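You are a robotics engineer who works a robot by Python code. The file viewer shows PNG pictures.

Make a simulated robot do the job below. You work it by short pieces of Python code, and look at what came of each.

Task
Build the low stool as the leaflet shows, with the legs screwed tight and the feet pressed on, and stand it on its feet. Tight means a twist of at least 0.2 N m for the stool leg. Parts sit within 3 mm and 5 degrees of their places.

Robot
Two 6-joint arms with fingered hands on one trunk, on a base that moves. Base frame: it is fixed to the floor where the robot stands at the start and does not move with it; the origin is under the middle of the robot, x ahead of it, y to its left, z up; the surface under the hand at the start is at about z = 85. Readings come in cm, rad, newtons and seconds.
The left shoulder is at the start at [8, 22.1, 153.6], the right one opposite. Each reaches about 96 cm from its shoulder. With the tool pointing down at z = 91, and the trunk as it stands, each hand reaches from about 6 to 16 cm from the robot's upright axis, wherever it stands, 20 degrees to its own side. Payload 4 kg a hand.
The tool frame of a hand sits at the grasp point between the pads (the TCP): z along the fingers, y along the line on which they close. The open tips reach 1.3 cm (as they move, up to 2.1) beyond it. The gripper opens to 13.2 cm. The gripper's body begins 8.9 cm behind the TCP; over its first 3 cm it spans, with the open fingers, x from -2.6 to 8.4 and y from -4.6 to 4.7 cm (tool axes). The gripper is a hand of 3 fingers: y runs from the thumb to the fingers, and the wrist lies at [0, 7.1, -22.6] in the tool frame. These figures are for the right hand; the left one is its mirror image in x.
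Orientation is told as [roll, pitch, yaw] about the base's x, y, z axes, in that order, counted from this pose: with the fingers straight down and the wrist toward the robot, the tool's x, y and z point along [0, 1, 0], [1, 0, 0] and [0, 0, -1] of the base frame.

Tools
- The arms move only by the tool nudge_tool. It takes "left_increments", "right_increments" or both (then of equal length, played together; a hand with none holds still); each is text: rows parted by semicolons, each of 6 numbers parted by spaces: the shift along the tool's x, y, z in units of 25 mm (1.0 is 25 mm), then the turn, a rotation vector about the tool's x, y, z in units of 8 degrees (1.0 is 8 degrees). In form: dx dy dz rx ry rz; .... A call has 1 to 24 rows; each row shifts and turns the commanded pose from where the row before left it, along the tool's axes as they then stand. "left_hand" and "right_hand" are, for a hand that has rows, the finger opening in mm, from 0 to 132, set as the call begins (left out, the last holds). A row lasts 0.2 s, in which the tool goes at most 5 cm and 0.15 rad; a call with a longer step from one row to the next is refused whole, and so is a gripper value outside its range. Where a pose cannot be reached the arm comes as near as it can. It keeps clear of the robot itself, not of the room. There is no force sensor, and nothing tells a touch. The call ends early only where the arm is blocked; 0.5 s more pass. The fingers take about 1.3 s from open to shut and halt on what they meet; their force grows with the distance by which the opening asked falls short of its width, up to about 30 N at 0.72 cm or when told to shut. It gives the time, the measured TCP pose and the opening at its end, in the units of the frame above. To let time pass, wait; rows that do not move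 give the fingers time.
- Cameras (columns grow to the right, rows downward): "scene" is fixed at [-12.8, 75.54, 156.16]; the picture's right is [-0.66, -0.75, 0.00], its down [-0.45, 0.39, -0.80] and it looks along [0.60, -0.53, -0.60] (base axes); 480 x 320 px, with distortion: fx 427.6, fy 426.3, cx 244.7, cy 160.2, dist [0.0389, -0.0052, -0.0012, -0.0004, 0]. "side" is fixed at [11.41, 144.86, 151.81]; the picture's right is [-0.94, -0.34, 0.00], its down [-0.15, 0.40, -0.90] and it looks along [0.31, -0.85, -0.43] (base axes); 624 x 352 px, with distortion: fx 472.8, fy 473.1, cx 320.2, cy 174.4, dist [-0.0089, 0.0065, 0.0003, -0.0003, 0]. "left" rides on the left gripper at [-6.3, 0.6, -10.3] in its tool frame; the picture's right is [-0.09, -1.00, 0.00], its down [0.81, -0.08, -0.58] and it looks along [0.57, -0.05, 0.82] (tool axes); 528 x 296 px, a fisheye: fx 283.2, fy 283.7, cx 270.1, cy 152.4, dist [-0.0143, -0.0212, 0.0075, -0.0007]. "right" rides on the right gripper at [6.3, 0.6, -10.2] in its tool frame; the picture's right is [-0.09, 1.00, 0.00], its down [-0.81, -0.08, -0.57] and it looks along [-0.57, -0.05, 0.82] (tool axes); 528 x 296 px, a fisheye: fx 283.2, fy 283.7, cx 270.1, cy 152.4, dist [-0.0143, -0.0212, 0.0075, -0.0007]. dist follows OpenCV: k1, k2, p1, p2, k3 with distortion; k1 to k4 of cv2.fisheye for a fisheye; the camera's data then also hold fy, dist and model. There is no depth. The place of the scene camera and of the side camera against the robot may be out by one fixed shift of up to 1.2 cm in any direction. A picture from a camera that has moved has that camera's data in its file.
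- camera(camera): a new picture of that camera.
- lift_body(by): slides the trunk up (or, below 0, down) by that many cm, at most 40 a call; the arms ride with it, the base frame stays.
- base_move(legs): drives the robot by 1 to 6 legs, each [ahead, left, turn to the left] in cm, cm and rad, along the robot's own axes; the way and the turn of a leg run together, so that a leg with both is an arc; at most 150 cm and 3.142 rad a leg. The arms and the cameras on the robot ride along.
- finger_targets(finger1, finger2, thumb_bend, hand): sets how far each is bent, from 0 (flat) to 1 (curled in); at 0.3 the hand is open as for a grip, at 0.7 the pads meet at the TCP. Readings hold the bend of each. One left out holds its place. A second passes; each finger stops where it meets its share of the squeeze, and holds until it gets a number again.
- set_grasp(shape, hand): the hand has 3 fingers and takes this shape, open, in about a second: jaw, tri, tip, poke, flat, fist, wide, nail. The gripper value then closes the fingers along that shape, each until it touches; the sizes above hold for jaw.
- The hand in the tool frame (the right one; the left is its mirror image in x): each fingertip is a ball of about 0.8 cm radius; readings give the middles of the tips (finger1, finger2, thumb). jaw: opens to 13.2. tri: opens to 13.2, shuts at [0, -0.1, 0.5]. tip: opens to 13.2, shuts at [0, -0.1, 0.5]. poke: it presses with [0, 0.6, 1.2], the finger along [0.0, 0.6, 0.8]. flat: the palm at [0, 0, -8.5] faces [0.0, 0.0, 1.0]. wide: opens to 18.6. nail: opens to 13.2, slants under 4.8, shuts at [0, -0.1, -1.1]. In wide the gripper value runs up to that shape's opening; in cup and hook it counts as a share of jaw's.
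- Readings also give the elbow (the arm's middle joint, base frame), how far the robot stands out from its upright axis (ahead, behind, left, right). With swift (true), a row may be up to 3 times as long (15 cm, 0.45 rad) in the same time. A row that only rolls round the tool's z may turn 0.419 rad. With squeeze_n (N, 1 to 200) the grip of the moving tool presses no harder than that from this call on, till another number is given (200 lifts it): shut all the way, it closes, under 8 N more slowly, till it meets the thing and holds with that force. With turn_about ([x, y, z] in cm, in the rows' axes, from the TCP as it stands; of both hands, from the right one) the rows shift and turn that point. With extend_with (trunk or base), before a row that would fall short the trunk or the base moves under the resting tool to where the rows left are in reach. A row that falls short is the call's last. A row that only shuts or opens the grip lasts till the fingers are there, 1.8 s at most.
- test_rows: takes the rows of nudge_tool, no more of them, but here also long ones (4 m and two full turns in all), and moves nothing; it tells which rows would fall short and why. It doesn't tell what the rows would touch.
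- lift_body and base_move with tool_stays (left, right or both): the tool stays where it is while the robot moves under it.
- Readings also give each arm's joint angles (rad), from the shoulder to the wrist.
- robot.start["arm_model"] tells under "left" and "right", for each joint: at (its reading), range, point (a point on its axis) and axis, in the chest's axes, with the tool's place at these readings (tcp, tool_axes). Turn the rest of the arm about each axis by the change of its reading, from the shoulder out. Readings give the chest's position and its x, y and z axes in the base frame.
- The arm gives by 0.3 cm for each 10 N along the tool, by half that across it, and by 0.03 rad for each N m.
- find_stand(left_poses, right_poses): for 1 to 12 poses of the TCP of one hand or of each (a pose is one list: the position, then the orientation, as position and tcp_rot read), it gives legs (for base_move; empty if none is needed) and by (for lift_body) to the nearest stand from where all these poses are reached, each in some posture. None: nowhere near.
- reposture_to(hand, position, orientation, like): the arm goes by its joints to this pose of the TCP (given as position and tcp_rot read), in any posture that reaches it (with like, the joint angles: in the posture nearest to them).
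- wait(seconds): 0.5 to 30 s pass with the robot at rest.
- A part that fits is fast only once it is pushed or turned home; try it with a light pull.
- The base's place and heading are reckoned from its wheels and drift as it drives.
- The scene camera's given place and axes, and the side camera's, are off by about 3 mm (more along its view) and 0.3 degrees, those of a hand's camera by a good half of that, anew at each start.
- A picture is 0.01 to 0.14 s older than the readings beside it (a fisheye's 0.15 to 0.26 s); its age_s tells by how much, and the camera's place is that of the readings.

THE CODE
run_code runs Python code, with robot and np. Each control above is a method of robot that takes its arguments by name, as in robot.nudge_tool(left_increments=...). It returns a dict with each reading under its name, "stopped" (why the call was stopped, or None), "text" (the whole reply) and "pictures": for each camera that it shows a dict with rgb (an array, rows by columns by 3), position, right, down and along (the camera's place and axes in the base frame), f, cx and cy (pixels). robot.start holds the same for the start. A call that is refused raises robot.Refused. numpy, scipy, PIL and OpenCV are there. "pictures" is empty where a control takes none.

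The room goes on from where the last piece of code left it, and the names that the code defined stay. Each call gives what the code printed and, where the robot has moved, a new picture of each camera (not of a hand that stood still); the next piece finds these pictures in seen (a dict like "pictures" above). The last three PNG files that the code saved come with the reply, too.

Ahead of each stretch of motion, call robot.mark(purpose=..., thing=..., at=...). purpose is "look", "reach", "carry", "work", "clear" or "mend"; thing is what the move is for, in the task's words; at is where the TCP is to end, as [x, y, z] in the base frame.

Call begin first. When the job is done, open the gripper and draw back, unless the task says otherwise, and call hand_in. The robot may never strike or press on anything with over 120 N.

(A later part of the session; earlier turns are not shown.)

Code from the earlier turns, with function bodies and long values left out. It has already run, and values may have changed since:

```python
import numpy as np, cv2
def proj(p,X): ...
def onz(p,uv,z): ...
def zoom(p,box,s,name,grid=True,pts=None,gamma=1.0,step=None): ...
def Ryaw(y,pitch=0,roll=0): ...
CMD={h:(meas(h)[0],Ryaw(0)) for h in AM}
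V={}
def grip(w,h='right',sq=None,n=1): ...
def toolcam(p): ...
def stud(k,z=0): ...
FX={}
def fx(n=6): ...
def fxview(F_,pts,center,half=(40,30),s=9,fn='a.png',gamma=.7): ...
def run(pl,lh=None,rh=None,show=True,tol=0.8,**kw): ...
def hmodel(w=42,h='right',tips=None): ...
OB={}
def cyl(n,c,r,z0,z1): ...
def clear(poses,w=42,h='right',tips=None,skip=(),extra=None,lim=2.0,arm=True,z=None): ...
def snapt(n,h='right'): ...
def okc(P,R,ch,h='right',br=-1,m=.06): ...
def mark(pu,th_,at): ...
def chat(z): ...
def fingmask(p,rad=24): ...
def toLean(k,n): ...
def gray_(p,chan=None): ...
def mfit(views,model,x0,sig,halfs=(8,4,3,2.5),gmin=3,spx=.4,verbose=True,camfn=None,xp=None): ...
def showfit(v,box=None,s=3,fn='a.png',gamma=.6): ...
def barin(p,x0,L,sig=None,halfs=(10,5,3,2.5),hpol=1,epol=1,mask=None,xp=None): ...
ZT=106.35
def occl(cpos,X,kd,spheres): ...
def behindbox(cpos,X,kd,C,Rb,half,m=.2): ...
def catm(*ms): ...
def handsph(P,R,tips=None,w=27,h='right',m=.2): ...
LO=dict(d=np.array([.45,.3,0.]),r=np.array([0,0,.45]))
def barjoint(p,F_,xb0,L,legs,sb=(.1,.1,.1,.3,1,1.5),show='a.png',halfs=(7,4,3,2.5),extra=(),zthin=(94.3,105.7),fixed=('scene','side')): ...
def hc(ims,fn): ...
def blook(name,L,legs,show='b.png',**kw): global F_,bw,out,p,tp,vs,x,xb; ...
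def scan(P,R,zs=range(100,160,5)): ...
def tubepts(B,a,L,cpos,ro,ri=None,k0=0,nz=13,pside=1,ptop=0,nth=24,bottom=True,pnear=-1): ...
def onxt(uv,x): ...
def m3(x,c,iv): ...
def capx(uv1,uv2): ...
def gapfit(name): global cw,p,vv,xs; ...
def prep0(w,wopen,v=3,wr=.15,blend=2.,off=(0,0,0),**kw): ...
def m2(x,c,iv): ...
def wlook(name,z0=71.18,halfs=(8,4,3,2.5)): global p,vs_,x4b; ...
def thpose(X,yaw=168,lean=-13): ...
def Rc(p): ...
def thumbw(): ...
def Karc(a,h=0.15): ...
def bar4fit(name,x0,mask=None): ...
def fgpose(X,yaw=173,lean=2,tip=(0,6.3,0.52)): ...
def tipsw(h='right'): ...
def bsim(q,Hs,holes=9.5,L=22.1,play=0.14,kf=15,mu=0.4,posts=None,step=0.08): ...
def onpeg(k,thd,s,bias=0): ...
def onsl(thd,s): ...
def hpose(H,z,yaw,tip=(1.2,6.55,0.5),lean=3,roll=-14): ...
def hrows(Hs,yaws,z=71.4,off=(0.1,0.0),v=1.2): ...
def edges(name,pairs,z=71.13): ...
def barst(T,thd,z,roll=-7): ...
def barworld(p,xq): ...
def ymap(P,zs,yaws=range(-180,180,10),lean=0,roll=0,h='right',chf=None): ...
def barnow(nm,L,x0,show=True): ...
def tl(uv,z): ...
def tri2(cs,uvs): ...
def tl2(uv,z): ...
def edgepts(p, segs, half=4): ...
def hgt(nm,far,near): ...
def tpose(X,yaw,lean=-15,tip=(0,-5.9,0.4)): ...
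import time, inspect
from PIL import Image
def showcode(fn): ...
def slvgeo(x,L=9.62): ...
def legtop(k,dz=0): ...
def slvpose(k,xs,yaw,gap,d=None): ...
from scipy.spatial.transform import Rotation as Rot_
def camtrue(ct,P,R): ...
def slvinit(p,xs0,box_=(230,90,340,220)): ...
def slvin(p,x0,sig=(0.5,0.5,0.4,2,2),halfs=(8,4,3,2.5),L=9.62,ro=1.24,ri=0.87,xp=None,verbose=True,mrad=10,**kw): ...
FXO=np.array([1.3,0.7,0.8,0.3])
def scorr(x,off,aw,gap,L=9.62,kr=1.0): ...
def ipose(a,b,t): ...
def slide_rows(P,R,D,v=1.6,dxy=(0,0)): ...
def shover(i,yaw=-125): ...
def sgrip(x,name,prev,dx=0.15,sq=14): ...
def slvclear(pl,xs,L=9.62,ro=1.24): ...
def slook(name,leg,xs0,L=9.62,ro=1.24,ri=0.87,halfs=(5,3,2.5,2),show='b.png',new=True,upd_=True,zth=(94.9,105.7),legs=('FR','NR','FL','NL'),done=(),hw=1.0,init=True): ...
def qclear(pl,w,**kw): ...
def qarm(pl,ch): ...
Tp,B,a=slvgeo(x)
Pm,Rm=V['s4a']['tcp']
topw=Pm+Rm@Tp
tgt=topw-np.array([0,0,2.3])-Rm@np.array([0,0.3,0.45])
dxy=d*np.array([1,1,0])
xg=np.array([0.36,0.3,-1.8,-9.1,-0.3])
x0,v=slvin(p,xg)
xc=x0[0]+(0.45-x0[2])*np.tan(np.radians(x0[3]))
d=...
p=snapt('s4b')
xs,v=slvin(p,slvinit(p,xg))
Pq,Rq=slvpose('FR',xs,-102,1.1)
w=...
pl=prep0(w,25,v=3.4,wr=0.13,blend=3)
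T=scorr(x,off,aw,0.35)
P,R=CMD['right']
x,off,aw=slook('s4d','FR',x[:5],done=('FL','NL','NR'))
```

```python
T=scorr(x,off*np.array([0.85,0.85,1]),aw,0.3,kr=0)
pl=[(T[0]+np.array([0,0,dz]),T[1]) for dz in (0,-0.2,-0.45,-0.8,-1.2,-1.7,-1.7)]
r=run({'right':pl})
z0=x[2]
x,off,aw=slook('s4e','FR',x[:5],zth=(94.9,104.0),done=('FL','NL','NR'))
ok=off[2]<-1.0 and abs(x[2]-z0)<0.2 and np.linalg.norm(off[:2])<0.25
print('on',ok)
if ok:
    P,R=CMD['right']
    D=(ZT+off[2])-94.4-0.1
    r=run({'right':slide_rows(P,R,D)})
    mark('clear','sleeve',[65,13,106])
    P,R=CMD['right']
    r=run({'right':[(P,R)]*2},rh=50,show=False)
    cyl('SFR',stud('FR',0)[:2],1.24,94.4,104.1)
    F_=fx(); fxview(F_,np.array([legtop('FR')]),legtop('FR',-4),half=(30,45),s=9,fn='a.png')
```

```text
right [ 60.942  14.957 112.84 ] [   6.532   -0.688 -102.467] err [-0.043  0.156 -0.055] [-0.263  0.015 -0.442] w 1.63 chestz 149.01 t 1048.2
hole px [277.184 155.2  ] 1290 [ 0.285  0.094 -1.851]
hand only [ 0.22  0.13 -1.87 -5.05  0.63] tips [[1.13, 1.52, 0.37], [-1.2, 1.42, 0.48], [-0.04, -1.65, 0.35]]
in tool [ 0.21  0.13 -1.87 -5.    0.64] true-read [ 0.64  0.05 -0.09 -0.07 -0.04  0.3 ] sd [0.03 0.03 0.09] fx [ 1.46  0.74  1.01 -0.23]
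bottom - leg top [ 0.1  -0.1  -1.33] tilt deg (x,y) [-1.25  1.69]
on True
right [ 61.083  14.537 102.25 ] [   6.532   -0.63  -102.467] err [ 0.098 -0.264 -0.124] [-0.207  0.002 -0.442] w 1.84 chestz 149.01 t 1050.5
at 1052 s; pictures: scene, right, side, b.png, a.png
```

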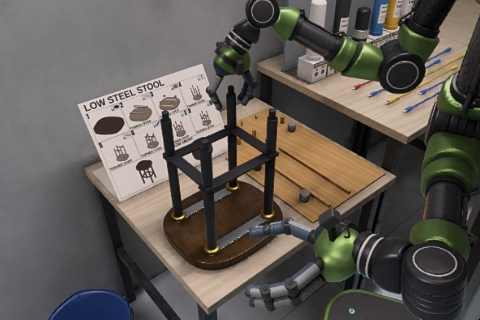

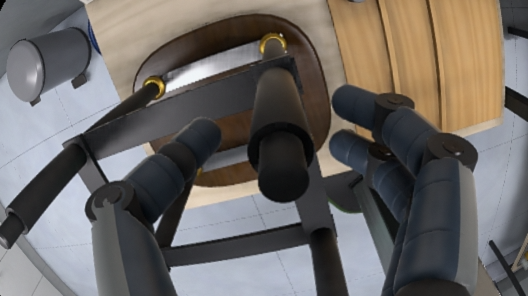

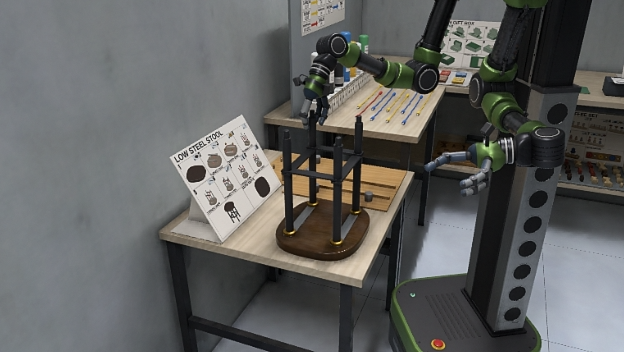

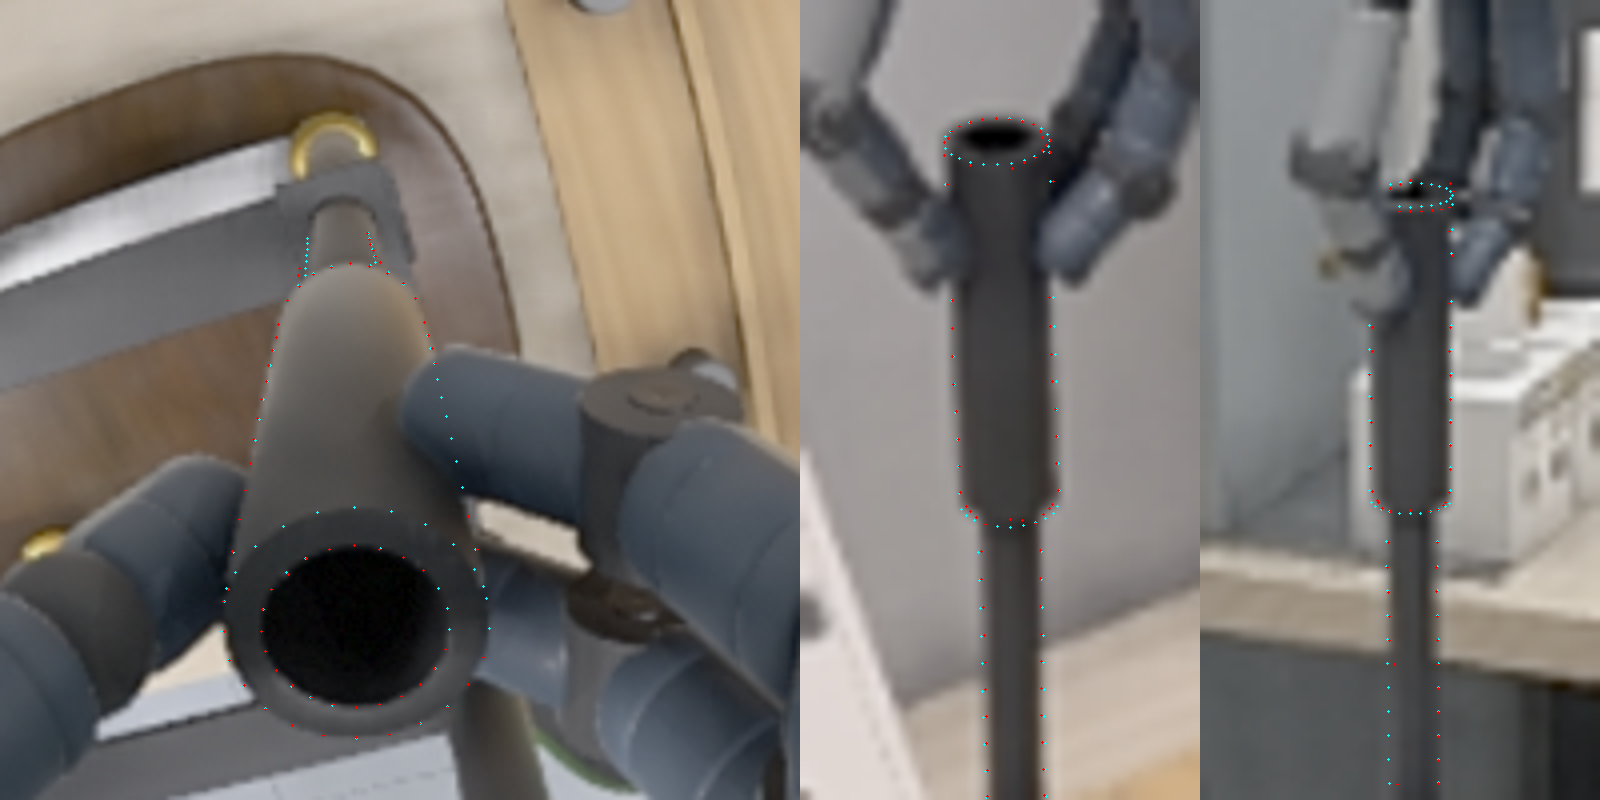

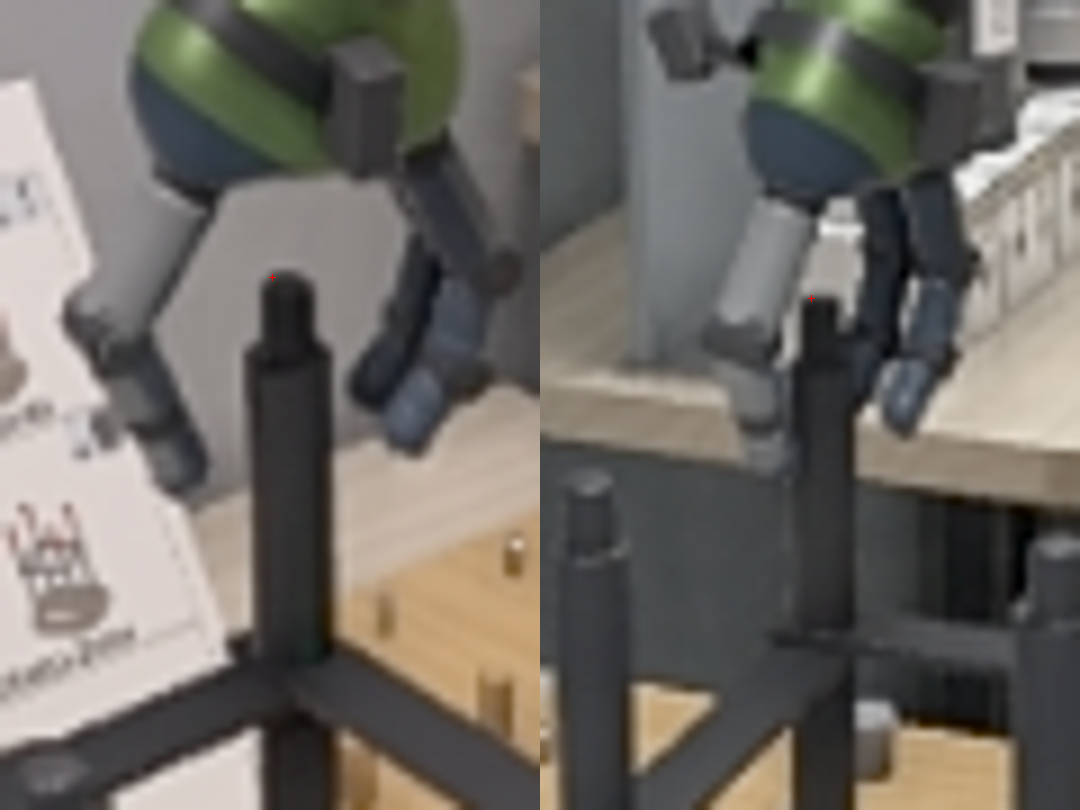

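```python
FEET={1:(65.63,0.55),2:(45.5,0.46),3:(72.45,-11.25),4:(73.95,-23.6)}
for ch in (149,146,144):
    print('chest',ch)
    for nm,Pq in [('f%d'%k,(*v,72.8)) for k,v in FEET.items()]+[(k,(*(legtop(k)[:2]-[0.55,0.25]),z)) for z in (110.3,97.5) for k in ('FR','NR','FL','NL')]:
        ys=[y for y in range(-175,-20,5) if okc(np.array(Pq),Ryaw(y),chat(ch),m=0.08) is not None]
        seg=[]; 
        for y in ys:
            if seg and y-seg[-1][1]==5: seg[-1][1]=y
            else: seg.append([y,y])
        print(nm,Pq[2],seg)
for k,v in FEET.items():
    print(k)
    for yaw in range(-170,-20,15):
        print('  ',yaw,qclear([(np.array([*v,z]),Ryaw(yaw)) for z in (72.8,75,78)],48,skip=('foot%d'%k,'tray','table','tray1')))
```

```text
chest 149
f1 72.8 [[-175, -160], [-145, -50]]
f2 72.8 [[-175, -140], [-125, -25]]
f3 72.8 [[-175, -175], [-160, -85]]
f4 72.8 [[-175, -105]]
FR 110.3 [[-175, -150], [-120, -65]]
NR 110.3 [[-175, -135], [-105, -60]]
FL 110.3 [[-175, -140], [-110, -25]]
NL 110.3 [[-175, -125], [-95, -30]]
FR 97.5 [[-175, -150], [-120, -40]]
NR 97.5 [[-175, -135], [-105, -35]]
FL 97.5 [[-175, -135], [-110, -30]]
NL 97.5 [[-175, -125], [-100, -25]]
chest 146
f1 72.8 [[-175, -160], [-145, -25]]
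f2 72.8 [[-175, -140], [-125, -25]]
f3 72.8 [[-175, -175], [-160, -60]]
f4 72.8 [[-175, -80]]
FR 110.3 [[-175, -155], [-120, -75]]
NR 110.3 [[-170, -140], [-100, -70]]
FL 110.3 [[-175, -140], [-110, -30]]
NL 110.3 [[-175, -125], [-95, -35]]
FR 97.5 [[-175, -150], [-120, -45]]
NR 97.5 [[-175, -135], [-105, -40]]
FL 97.5 [[-175, -135], [-110, -25]]
NL 97.5 [[-175, -125], [-95, -25]]
chest 144
f1 72.8 [[-175, -160], [-145, -25]]
f2 72.8 [[-175, -140], [-125, -25]]
f3 72.8 [[-175, -175], [-160, -35]]
f4 72.8 [[-175, -60]]
FR 110.3 [[-175, -155], [-115, -80]]
NR 110.3 [[-160, -140], [-100, -80]]
FL 110.3 [[-175, -140], [-110, -35]]
NL 110.3 [[-175, -130], [-95, -40]]
FR 97.5 [[-175, -150], [-120, -50]]
NR 97.5 [[-175, -135], [-105, -45]]
FL 97.5 [[-175, -135], [-110, -25]]
NL 97.5 [[-175, -125], [-95, -25]]
1
Traceback (most recent call last):
  File "code537", line 14, in <module>
    print('  ',yaw,qclear([(np.array([*v,z]),Ryaw(yaw)) for z in (72.8,75,78)],48,skip=('foot%d'%k,'tray','table','tray1')))
                   ~~~~~~^^^^^^^^^^^^^^^^^^^^^^^^^^^^^^^^^^^^^^^^^^^^^^^^^^^^^^^^^^^^^^^^^^^^^^^^^^^^^^^^^^^^^^^^^^^^^^^^^^
  File "code529", line 4, in qclear
    c=clear(pl,w,'right',lim=6,**kw)
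  File "code92", line 43, in clear
    S=hmodel(w,h,tips)
  File "code92", line 11, in hmodel
    S+=seg(t,d,.85)+seg(d,k,.95)+seg(k,[x,3.5,-9],1.1)
       ~~~^^^^^^^^^
TypeError: 'list' object is not callable
at 1052 s; pictures: none, as the robot has not moved
```

```python
def seg(a,b,r,n=None):
    a=np.array(a,float); b=np.array(b,float)
    n=n or max(2,int(np.linalg.norm(b-a)/0.7)+2)
    return [[*(a+(b-a)*t),r] for t in np.linspace(0,1,n)]
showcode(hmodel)
M_=hmodel(44,'right',None); print(np.array(M_).shape); print(np.round(np.array(M_)[::6],1))
for k,v in FEET.items():
    print(k)
    for yaw in range(-170,-20,15):
        c=qclear([(np.array([*v,z]),Ryaw(yaw)) for z in (72.8,75,78)],48,skip=('foot%d'%k,'tray','table','tray1'))
        print('  ',yaw,{a:b for a,b in c.items() if b<3})
```

```text
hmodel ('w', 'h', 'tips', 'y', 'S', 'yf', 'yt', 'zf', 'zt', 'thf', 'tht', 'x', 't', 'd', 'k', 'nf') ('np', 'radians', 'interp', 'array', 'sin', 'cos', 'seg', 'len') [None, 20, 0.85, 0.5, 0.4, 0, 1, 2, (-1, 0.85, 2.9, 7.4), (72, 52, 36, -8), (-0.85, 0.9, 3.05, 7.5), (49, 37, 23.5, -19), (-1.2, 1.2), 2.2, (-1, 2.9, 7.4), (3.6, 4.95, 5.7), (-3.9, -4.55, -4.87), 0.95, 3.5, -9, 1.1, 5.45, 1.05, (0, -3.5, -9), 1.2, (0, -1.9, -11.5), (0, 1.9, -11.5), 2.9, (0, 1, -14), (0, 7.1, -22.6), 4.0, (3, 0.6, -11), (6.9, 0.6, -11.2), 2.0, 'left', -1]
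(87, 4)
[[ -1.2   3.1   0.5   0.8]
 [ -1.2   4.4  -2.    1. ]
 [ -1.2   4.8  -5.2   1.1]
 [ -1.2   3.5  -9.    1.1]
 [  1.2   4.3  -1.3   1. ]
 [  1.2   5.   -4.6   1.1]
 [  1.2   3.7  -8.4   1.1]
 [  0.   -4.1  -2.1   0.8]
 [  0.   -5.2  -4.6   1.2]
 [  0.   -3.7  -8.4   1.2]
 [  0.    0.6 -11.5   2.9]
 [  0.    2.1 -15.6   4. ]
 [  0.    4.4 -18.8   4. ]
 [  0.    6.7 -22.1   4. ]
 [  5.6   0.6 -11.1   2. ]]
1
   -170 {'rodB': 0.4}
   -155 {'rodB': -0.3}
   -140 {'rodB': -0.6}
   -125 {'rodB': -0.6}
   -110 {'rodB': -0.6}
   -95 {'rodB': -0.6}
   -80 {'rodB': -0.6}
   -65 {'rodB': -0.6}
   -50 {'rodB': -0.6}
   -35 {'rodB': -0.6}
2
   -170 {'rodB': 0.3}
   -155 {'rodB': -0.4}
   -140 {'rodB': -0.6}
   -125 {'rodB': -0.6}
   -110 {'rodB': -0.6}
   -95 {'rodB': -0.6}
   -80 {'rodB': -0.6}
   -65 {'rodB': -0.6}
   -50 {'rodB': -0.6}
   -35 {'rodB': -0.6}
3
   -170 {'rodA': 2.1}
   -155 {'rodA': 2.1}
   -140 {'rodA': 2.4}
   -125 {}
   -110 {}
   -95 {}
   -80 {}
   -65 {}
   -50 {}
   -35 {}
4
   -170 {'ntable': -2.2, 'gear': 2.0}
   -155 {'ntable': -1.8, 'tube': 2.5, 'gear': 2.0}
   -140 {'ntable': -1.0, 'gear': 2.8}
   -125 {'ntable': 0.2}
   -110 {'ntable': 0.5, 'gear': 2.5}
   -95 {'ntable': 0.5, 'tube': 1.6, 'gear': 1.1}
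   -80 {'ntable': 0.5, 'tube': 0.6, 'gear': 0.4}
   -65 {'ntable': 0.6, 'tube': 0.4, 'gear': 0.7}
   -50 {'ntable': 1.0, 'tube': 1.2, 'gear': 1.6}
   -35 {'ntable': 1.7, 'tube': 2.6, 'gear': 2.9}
at 1052 s; pictures: none, as the robot has not moved
```

```python
mark('reach','foot',[65.6,0.6,73.1])
P,R=CMD['right']
def fhover(k,yaw,lean=0,roll=0,z=76.0,c=(0.15,0.1)):
    Rn=Ryaw(yaw,lean,roll)
    return (np.array([FEET[k][0]+c[0],FEET[k][1]+c[1],z])-0.3*Rn[:,1],Rn)
w=[(P+np.array([3.2,-0.7,3.0]),R),(np.array([67.5,8,104]),Ryaw(-100,0,3)),(np.array([66.5,1.5,92]),Ryaw(-95)),fhover(1,-95,z=82),fhover(1,-95)]
pl=prep0(w,50,v=3.6,wr=0.13,blend=2.5)
```

```text
rows 14
clear: [('SFR', (1.19, 1, (0.0, -3.4, 0.4))), ('TFR', (1.63, 1, (0.0, -3.4, 0.4))), ('foot1', (1.71, 41, (-1.2, 3.4, 0.5)))]
right n 14 min margin 0.48 maxstep 0.12 bad [] qend [ 0.157  0.199  0.     1.045  0.738 -1.039  1.696]
 arm: []
at 1052 s; pictures: none, as the robot has not moved
```

```python
r=run({'right':pl+[pl[-1]]},rh=44)
p=snapt('f1a')
zoom(p,(200,30,400,190),6,'a.png',grid=True,gamma=0.7)
```

```text
right [65.589  0.869 76.14 ] [ -0.172  -0.172 -95.591] err [-0.218 -0.08   0.14 ] [-0.155  0.187 -0.592] w 4.49 chestz 149.08 t 1056.2
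at 1056 s; pictures: scene, right, side, a.png
```

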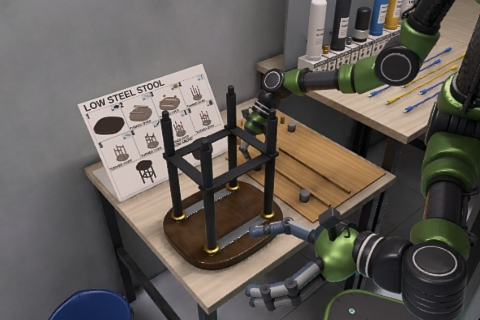

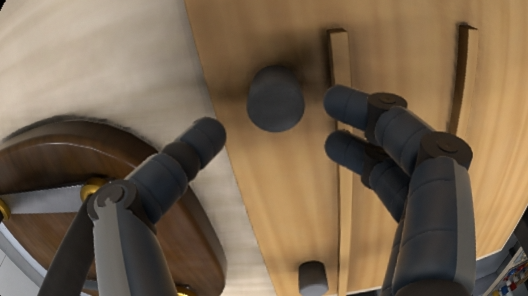

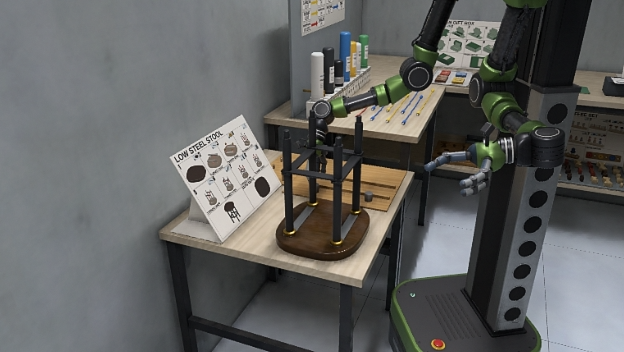

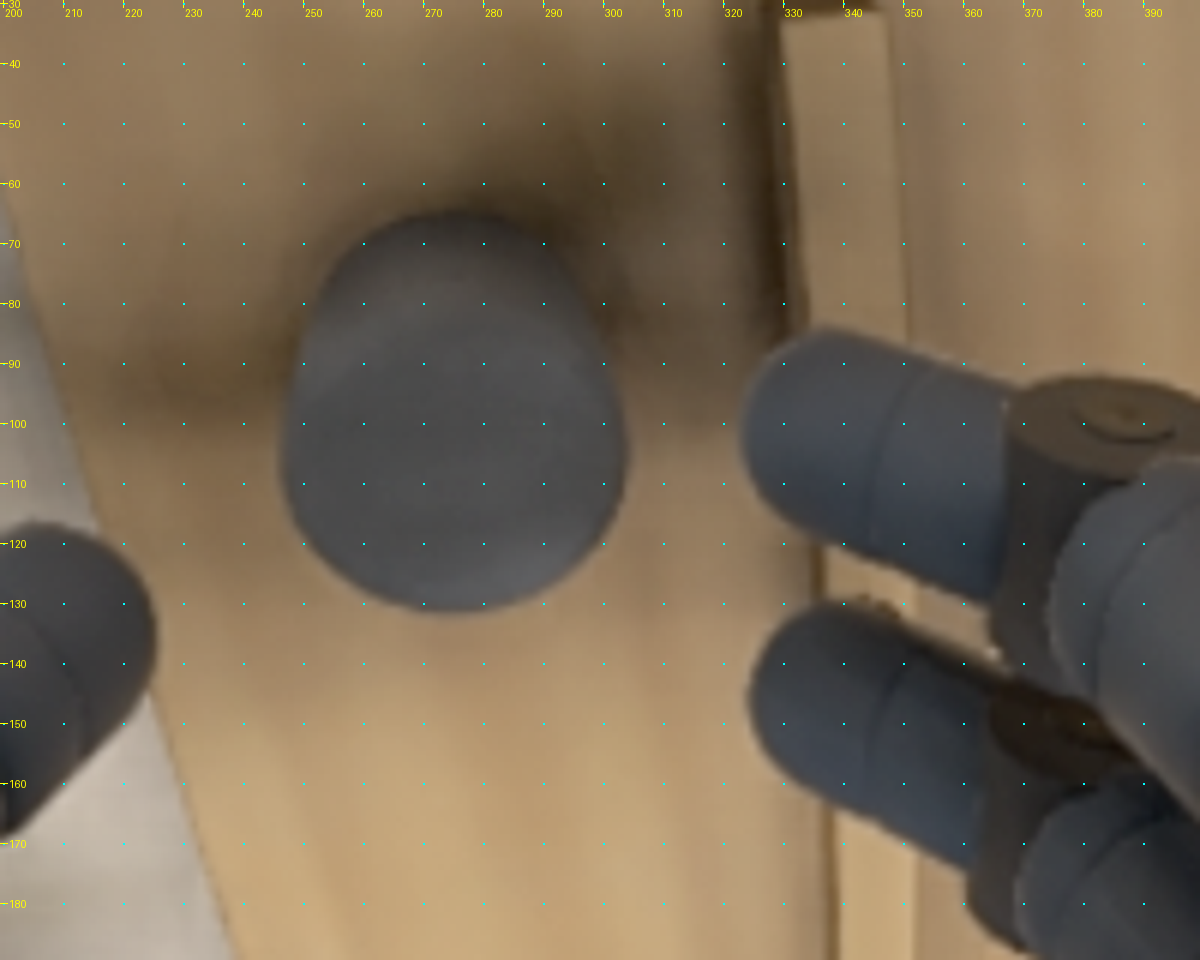

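```python
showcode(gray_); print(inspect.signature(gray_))
p=V['f1a']; P,R=p['tcp']; ct=toolcam(p); cw=camtrue(ct,P,R)
def fpts(B,a,L,cp,ro,ch=0.0):
    X,Tn,Ou,pol,kd=tubepts(B,a,L-ch,cp,ro,None,pside=0,pnear=0)
    return X,Tn,Ou,np.zeros(len(X)),kd
try:
    for ztray in (70.5,70.7):
        def model(x,c,iv):
            return fpts(np.array([x[0],x[1],ztray]),np.array([0,0,1.0]),x[2],np.array(c['position']),x[3])
        v=dict(p=p,c=cw,mask=fingmask(p,10),chan=(1,0,-1))
        xf=mfit([v],model,[65.6,0.6,2.9,1.5],[0.5,0.5,0.4,0.2],halfs=(10,6,3,2.5),gmin=1.5)[0]
    showfit(v,(220,40,340,160),8,'a.png')
except Exception as e:
    import traceback; traceback.print_exc()
for uv in [(330,34),(334,80),(336.5,125),(339,185),(347,32),(351,85),(353,185)]:
    print(uv,onz(cw,uv,71.95))
```

```text
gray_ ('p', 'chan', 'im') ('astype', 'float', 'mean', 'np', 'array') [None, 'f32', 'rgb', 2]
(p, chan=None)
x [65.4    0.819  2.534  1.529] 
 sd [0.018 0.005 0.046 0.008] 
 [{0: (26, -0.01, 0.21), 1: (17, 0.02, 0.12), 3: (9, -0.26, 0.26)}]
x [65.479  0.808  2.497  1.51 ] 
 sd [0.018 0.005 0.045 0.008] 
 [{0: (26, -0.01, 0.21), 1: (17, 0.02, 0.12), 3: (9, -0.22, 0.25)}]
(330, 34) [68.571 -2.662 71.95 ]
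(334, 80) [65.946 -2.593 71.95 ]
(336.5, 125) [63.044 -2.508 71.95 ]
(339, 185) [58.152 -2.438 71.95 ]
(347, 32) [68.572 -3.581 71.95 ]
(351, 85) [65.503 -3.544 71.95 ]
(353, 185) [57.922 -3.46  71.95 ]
at 1056 s; pictures: a.png
```

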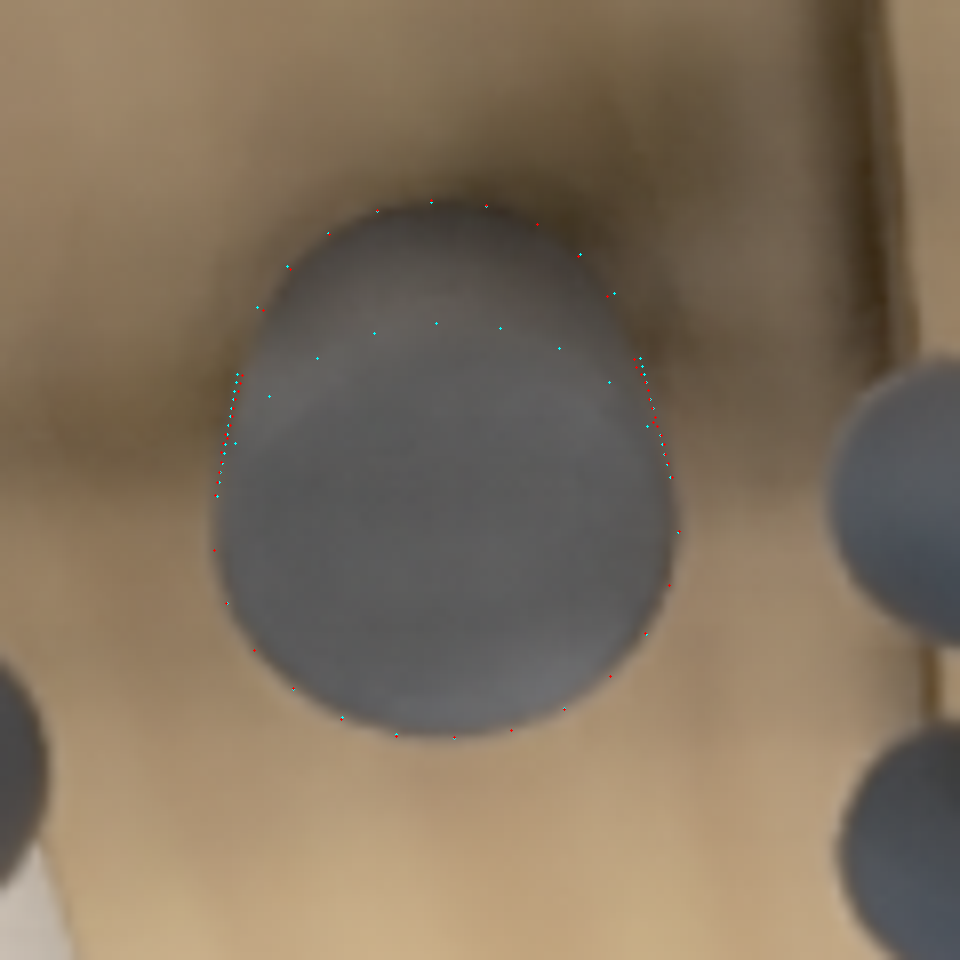

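```python
FL_=2.52; FR_=1.51
def footin(p,x0,sig=(0.5,0.5,0.4,0.5,0.5),halfs=(10,6,3,2.5),chan=(1,0,-1),verbose=True,mrad=10):
    ct=toolcam(p)
    def model(x,c,iv):
        Tp,B,a=slvgeo(x,FL_)
        return fpts(B,a,FL_,np.array(c['position']),FR_)
    v=dict(p=p,c=ct,mask=fingmask(p,mrad),chan=chan)
    return mfit([v],model,x0,sig,halfs=halfs,gmin=1.5,verbose=verbose)[0],v
x,v=footin(p,[0,0.1,2.9,0,0])
def fgrip(x,name,prev,w=41,sq=14,dz=0.65,yc=0.4):
    Pm,Rm=V[prev]['tcp']; Tp,B,a=slvgeo(x,FL_); topw=Pm+Rm@Tp; print('foot',topw)
    tgt=topw-np.array([0,0,dz])-Rm@np.array([0,yc,0.45])
    P,R=CMD['right']; d=tgt-Pm; dxy=d*np.array([1,1,0]); T=P+d
    pl=[(P+dxy*0.7+np.array([0,0,-0.6]),R),(P+dxy+np.array([0,0,d[2]*0.55]),R),(T+np.array([0,0,0.5]),R),(T+np.array([0,0,0.1]),R),(T,R)]
    r=run({'right':pl},rh=w)
    p=snapt(name+'0'); Pn,Rn=p['tcp']; t0=Rn.T@(topw-Pn)
    x0,v=footin(p,np.r_[t0,x[3:5]],sig=(0.3,0.3,0.15,0.3,0.3),halfs=(6,4,3,2.5))
    xc=x0[0]+(0.45-x0[2])*np.tan(np.radians(x0[3])); print('x at pads',xc)
    if abs(xc)>0.25:
        P,R=CMD['right']; d=Rm@np.array([xc,0,0]); d[2]=0
        run({'right':[(P+d,R)]}); x0[0]-=xc
    grip(0,'right',sq=sq)
    p=snapt(name); print(p['tips'])
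    x1,v=footin(p,x0,sig=(0.3,0.3,0.15,2,2),halfs=(6,4,3,2.5))
    showfit(v,(200,50,360,210),6,'a.png')
    return x1
xf=fgrip(x,'f1b','f1a')
```

```text
x [-0.081  0.061  2.938 -0.367 -0.002] 
 sd [0.021 0.006 0.033 0.413 0.317] 
 [{0: (26, -0.03, 0.19), 1: (17, 0.04, 0.04), 3: (9, -0.07, 0.34)}]
foot [65.492  0.809 73.203]
right [65.548  1.109 72.98 ] [ -0.172  -0.172 -95.591] err [-0.202 -0.178  0.118] [-0.155  0.187 -0.592] w 4.19 chestz 149.08 t 1057.5
x [-0.063  0.423 -0.431 -0.458 -0.16 ] 
 sd [0.017 0.005 0.022 0.28  0.229] 
 [{0: (26, -0.15, 0.27), 1: (17, 0.05, 0.07), 3: (9, 0.18, 0.51)}]
x at pads -0.06999397502047242
right [65.558  1.129 72.97 ] [ -0.172  -0.172 -95.591] err [-0.192 -0.158  0.108] [-0.155  0.187 -0.592] w 2.23 chestz 149.08 t 1059.2
tips [[1.22, 1.9, 0.54], [-1.29, 1.59, 0.46], [-0.03, -1.78, 0.34]] bend [0.64, 0.65, 0.63]
[[1.22, 1.9, 0.54], [-1.29, 1.59, 0.46], [-0.03, -1.78, 0.34]]
x [ 0.009  0.249 -0.57  -0.041 -0.931] 
 sd [0.046 0.011 0.036 1.088 0.46 ] 
 [{0: (14, -0.14, 0.68), 1: (11, 0.1, 0.17), 3: (7, 0.08, 0.12)}]
at 1059 s; pictures: scene, right, side, a.png
```

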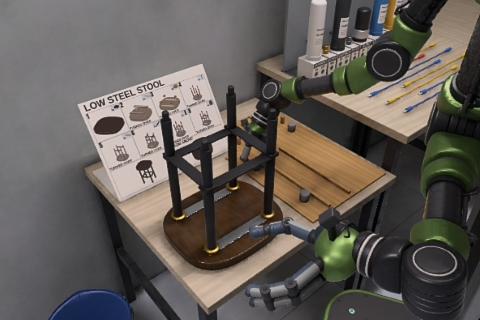

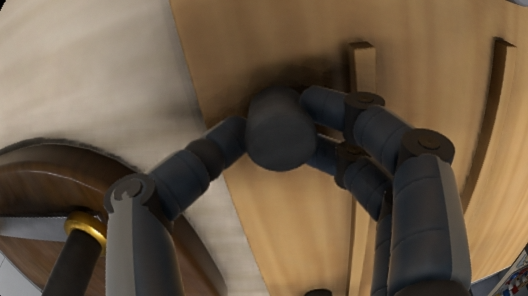

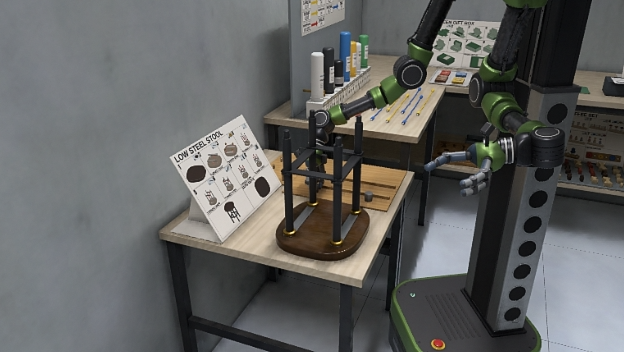

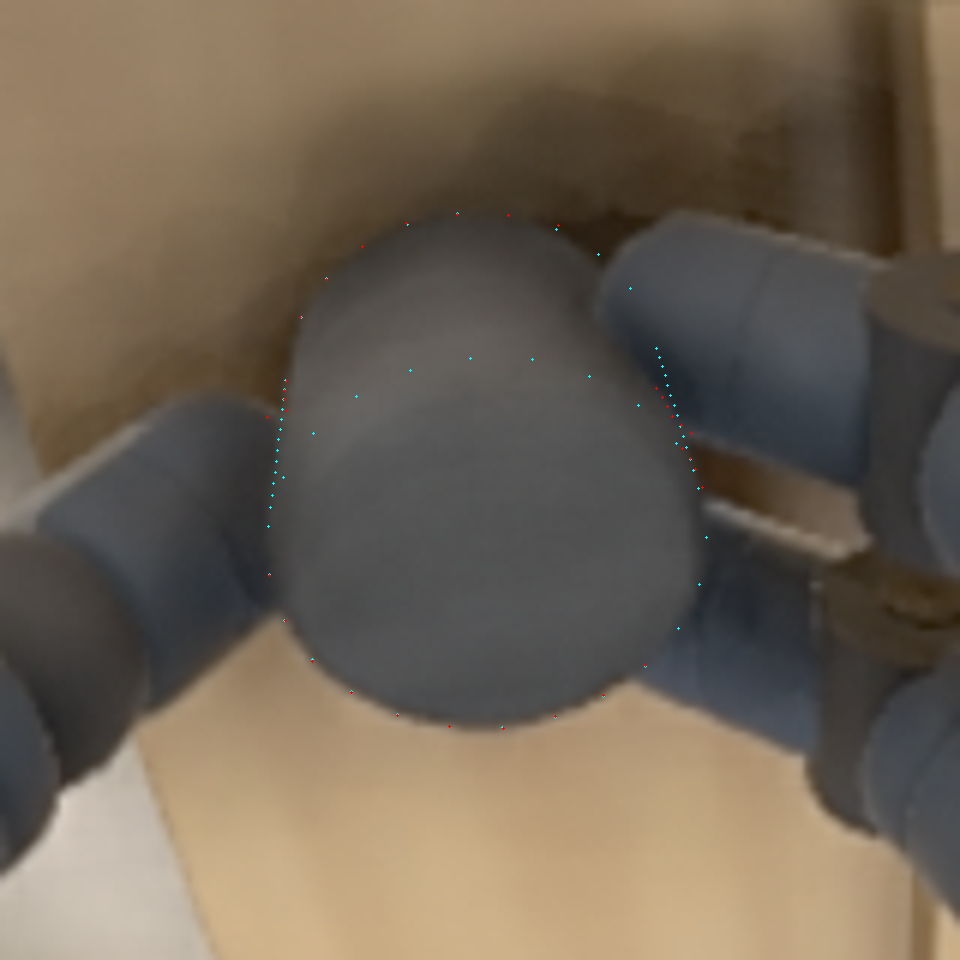

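```python
del OB['foot1']
def footpose(k,xf,yaw,gap,d=None):
    Tp,B,a=slvgeo(xf,FL_)
    Rn=Ryaw(yaw); aw=Rn@a
    Rn=Rot_.from_rotvec(np.cross(aw,[0,0,1.0])).as_matrix()@Rn
    d=LO['d'] if d is None else d
    return (legtop(k,gap)-d-Rn@B,Rn)
LO['d']=np.array([0.55,0.22,0.08])
xf[3:5]=[-0.2,-0.5]
Pq,Rq=footpose('FL',xf,-88,1.2)
P,R=CMD['right']
mark('carry','foot',list(np.round(Pq-np.array([0,0,3.4]),1)))
w=[(P+np.array([0.2,0,7.0]),R),(np.array([68,4,100]),Ryaw(-94)),(np.array([67.5,16,110]),Ryaw(-91)),(Pq+np.array([1.2,-3.2,0.9]),Rq),(Pq+np.array([0,0,0.2]),Rq)]
pl=prep0(w,28,v=3.6,wr=0.13,blend=3); slvclear(pl,xf,FL_,FR_)
```

```text
rows 19
clear: [('rodB', (0.75, 0, (1.2, 2.2, 0.5))), ('tray1', (1.44, 0, (-1.2, 2.2, 0.5))), ('tray', (1.46, 0, (1.2, 2.2, 0.5))), ('table', (1.92, 0, (-1.2, 2.2, 0.5)))]
right n 19 min margin 0.36 maxstep 0.15 bad [] qend [-0.414  0.683  0.     1.285  0.414 -1.411  2.516]
 arm: []
held part clearance 1.29 (17, 'FL', np.float64(-2.5), np.float64(1.3))
at 1059 s; pictures: none, as the robot has not moved
```

```python
r=run({'right':pl+[pl[-1]]},rh=0,squeeze_n=15)
ZSL=104.03
def flook(name,leg,xs0,halfs=(5,3,2.5,2),show='b.png',new=True,upd_=True,hw=1.0,chan=None,sg=(0.1,0.1,0.12,1.0,1.0),feet=()):
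    p=snapt(name) if new else V[name]
    F_=fx(); L=FL_; ro=FR_
    ct=toolcam(p); P,R=p['tcp']
    hsp=handsph(P+LO['d'],R,p['tips'])
    up_=np.array([0,0,1.0])
    def pose(x):
        return P+x[5:8], Rot_.from_rotvec(np.radians(x[8:11])).as_matrix()@R
    def camfn(x,c,iv):
        if iv==0: return camtrue(ct,*pose(x))
        c=dict(c); j=11+2*(iv-1); c['cx']=c['cx']+x[j]; c['cy']=c['cy']+x[j+1]; return c
    def sides(b,r,z0,z1,cp,dz=0.7):
        X=[];Tn=[];Ou=[]
        d=(cp-b)*[1,1,0]; D=np.linalg.norm(d); d/=D; e=np.cross(up_,d); s=min(r/D,0.99)
        for sg_ in (-1,1):
            n=d*s+sg_*e*np.sqrt(1-s*s)
            for z in np.arange(z0,z1,dz):
                X.append(np.r_[b[:2]+n[:2]*r,z]); Tn.append(up_); Ou.append(n)
        return np.array(X),np.array(Tn),np.array(Ou),np.zeros(len(X)),np.full(len(X),10)
    def model(x,c,iv):
        Pt,Rt=pose(x); Tp,B,a=slvgeo(x[:5],L)
        Bw=Pt+Rt@B; aw=Rt@a; cp=np.array(c['position'])
        m1=list(fpts(Bw,aw,L,cp,ro))
        # drop the near half of the top ring (chamfer, no silhouette)
        Tw=Bw+aw*L; kd=np.array(m1[4]).copy(); X=np.array(m1[0])
        near=(kd==1)&(((X-Tw)@((cp-Tw)*[1,1,0]))>0)
        kd[near]=-1
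        if iv>0: kd[kd==1]=-1
        m1[4]=kd
        ms=[]
        for k in ('FR','NR','FL','NL'):
            b=legtop(k)
            if iv>0 and k!=leg: continue
            ms.append(sides(b,1.24,95.0,ZSL-0.3,cp))
            if k not in feet: ms.append(sides(b,0.785,ZSL+0.9,ZT-0.25,cp,0.3))
        X,Tn,Ou,pol,kd=catm(*ms)
        kd=np.array(kd).copy(); X=np.array(X)
        v=X-cp; Ln=np.linalg.norm(v,axis=1); v=v/Ln[:,None]
        for s_ in (0.7,1.2,1.8):
            s=Bw+aw*s_; t=v@(s-cp); dd=np.linalg.norm(s-cp-v*t[:,None],axis=1)
            kd[(dd<ro+0.25)&(t<Ln)]=-1
        if iv==0: kd=occl(cp,np.array(X),kd,hsp)
        m=catm(tuple(m1),(X,Tn,Ou,pol,kd))
        if iv>0: m=(*m[:4],occl(cp,m[0],m[4],hsp))
        return m
    views=[dict(p=p,c=camtrue(ct,P+LO['d'],R),mask=fingmask(p,10),w=hw,chan=chan)]+[dict(p=F_[k],c=FX[k],hs=0.5,w=0.7) for k in ('scene','side')]
    x0=np.r_[xs0,LO['d'],0,0,0.3,FXO]
    sig=np.r_[sg,0.3,0.3,0.25,0.12,0.12,0.2,0.5,0.5,0.5,0.5]
    x,sd=mfit(views,model,x0,sig,halfs=halfs,camfn=camfn,verbose=False,gmin=1.5)[:2]
    Pt,Rt=pose(x); Tp,B,a=slvgeo(x[:5],L); Bw=Pt+Rt@B; aw=Rt@a
    off=Bw-legtop(leg)
    print('tips',p['tips'])
    print('in tool',np.round(x[:5],2),'true-read',np.round(x[5:11],2),'sd',np.round(sd[:8],2),'fx',np.round(x[11:],2))
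    print('bottom - leg top',np.round(off,2),'tilt deg (x,y)',np.round(np.degrees(aw[:2]),2))
    if upd_: LO['d']=0.3*LO['d']+0.7*x[5:8]
    if show:
        ims=[]
        for iv,v in enumerate(views):
            u=proj(v['cfit'],np.array([legtop(leg,0)]))[0]
            if iv==0: b=(190,0,390,200); s=4
            else: b=(int(u[0])-15,max(0,int(u[1])-25),int(u[0])+15,max(0,int(u[1])-25)+57); s=14
            showfit(v,b,s,'t%d.png'%iv); ims.append(np.array(Image.open('t%d.png'%iv).convert('RGB')))
        H=max(i.shape[0] for i in ims)
        import os
        for iv in range(3): os.remove('t%d.png'%iv)
        Image.fromarray(np.hstack([np.pad(i,((0,H-i.shape[0]),(0,0),(0,0))) for i in ims])).save(show)
    return x,off,aw
x,off,aw=flook('f1c','FL',xf,halfs=(7,4,3,2))
```

```text
right [ 61.222  33.768 109.54 ] [  0.057  -0.458 -88.544] err [ 0.055  0.02  -0.078] [ 0.037  0.144 -0.544] w 2.19 chestz 149.12 t 1064.4
tips [[1.22, 1.9, 0.54], [-1.29, 1.59, 0.46], [-0.03, -1.78, 0.34]]
in tool [ 0.04  0.23 -0.63  0.44 -0.08] true-read [ 0.59  0.32 -0.04  0.03  0.04  0.2 ] sd [0.03 0.01 0.03 0.7  0.46 0.03 0.02 0.1 ] fx [1.24 0.88 0.59 0.12]
bottom - leg top [0.14 0.13 1.26] tilt deg (x,y) [-0.47  0.33]
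at 1064 s; pictures: scene, right, side, b.png
```

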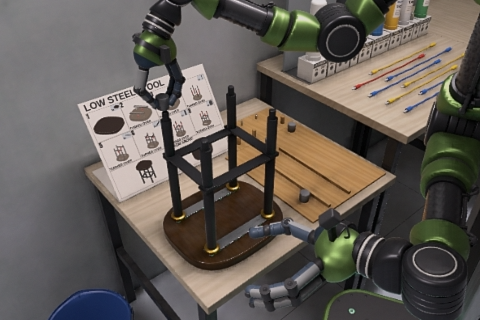

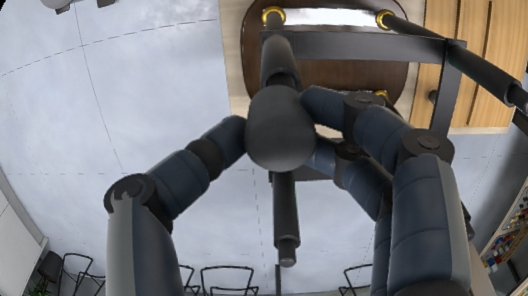

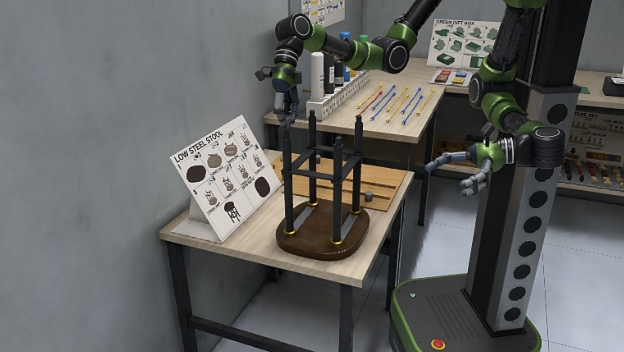

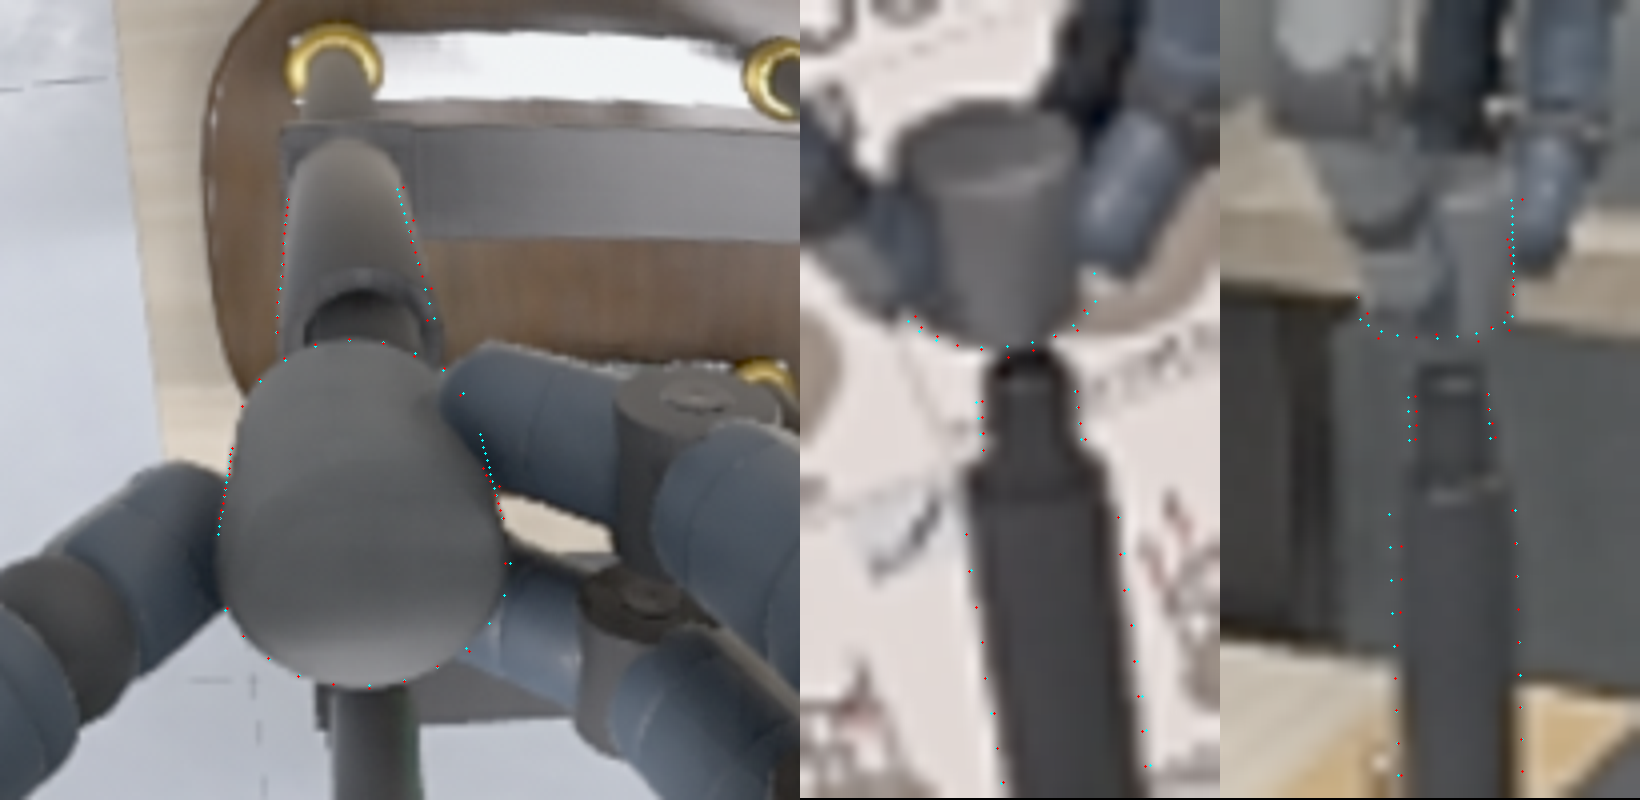

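```python
T=scorr(x,off,aw,0.35,L=FL_,kr=0.5)
P,R=CMD['right']
r=run({'right':[ipose((P,R),T,0.6),T,T]})
x,off,aw=flook('f1d','FL',x[:5])
```

```text
right [ 60.993  33.637 108.7  ] [  0.057  -0.286 -88.487] err [-0.041  0.028 -0.005] [ 0.041 -0.087 -0.487] w 2.1 chestz 149.12 t 1065.2
tips [[1.17, 1.74, 0.53], [-1.24, 1.46, 0.53], [-0.03, -1.78, 0.34]]
in tool [-0.01  0.18 -0.55  0.72  0.25] true-read [ 0.59  0.23  0.03  0.08 -0.02  0.45] sd [0.03 0.01 0.03 0.72 0.51 0.04 0.02 0.1 ] fx [1.15 0.57 0.67 0.3 ]
bottom - leg top [-0.12 -0.05  0.41] tilt deg (x,y) [-0.82  0.43]
at 1065 s; pictures: scene, right, side, b.png
```

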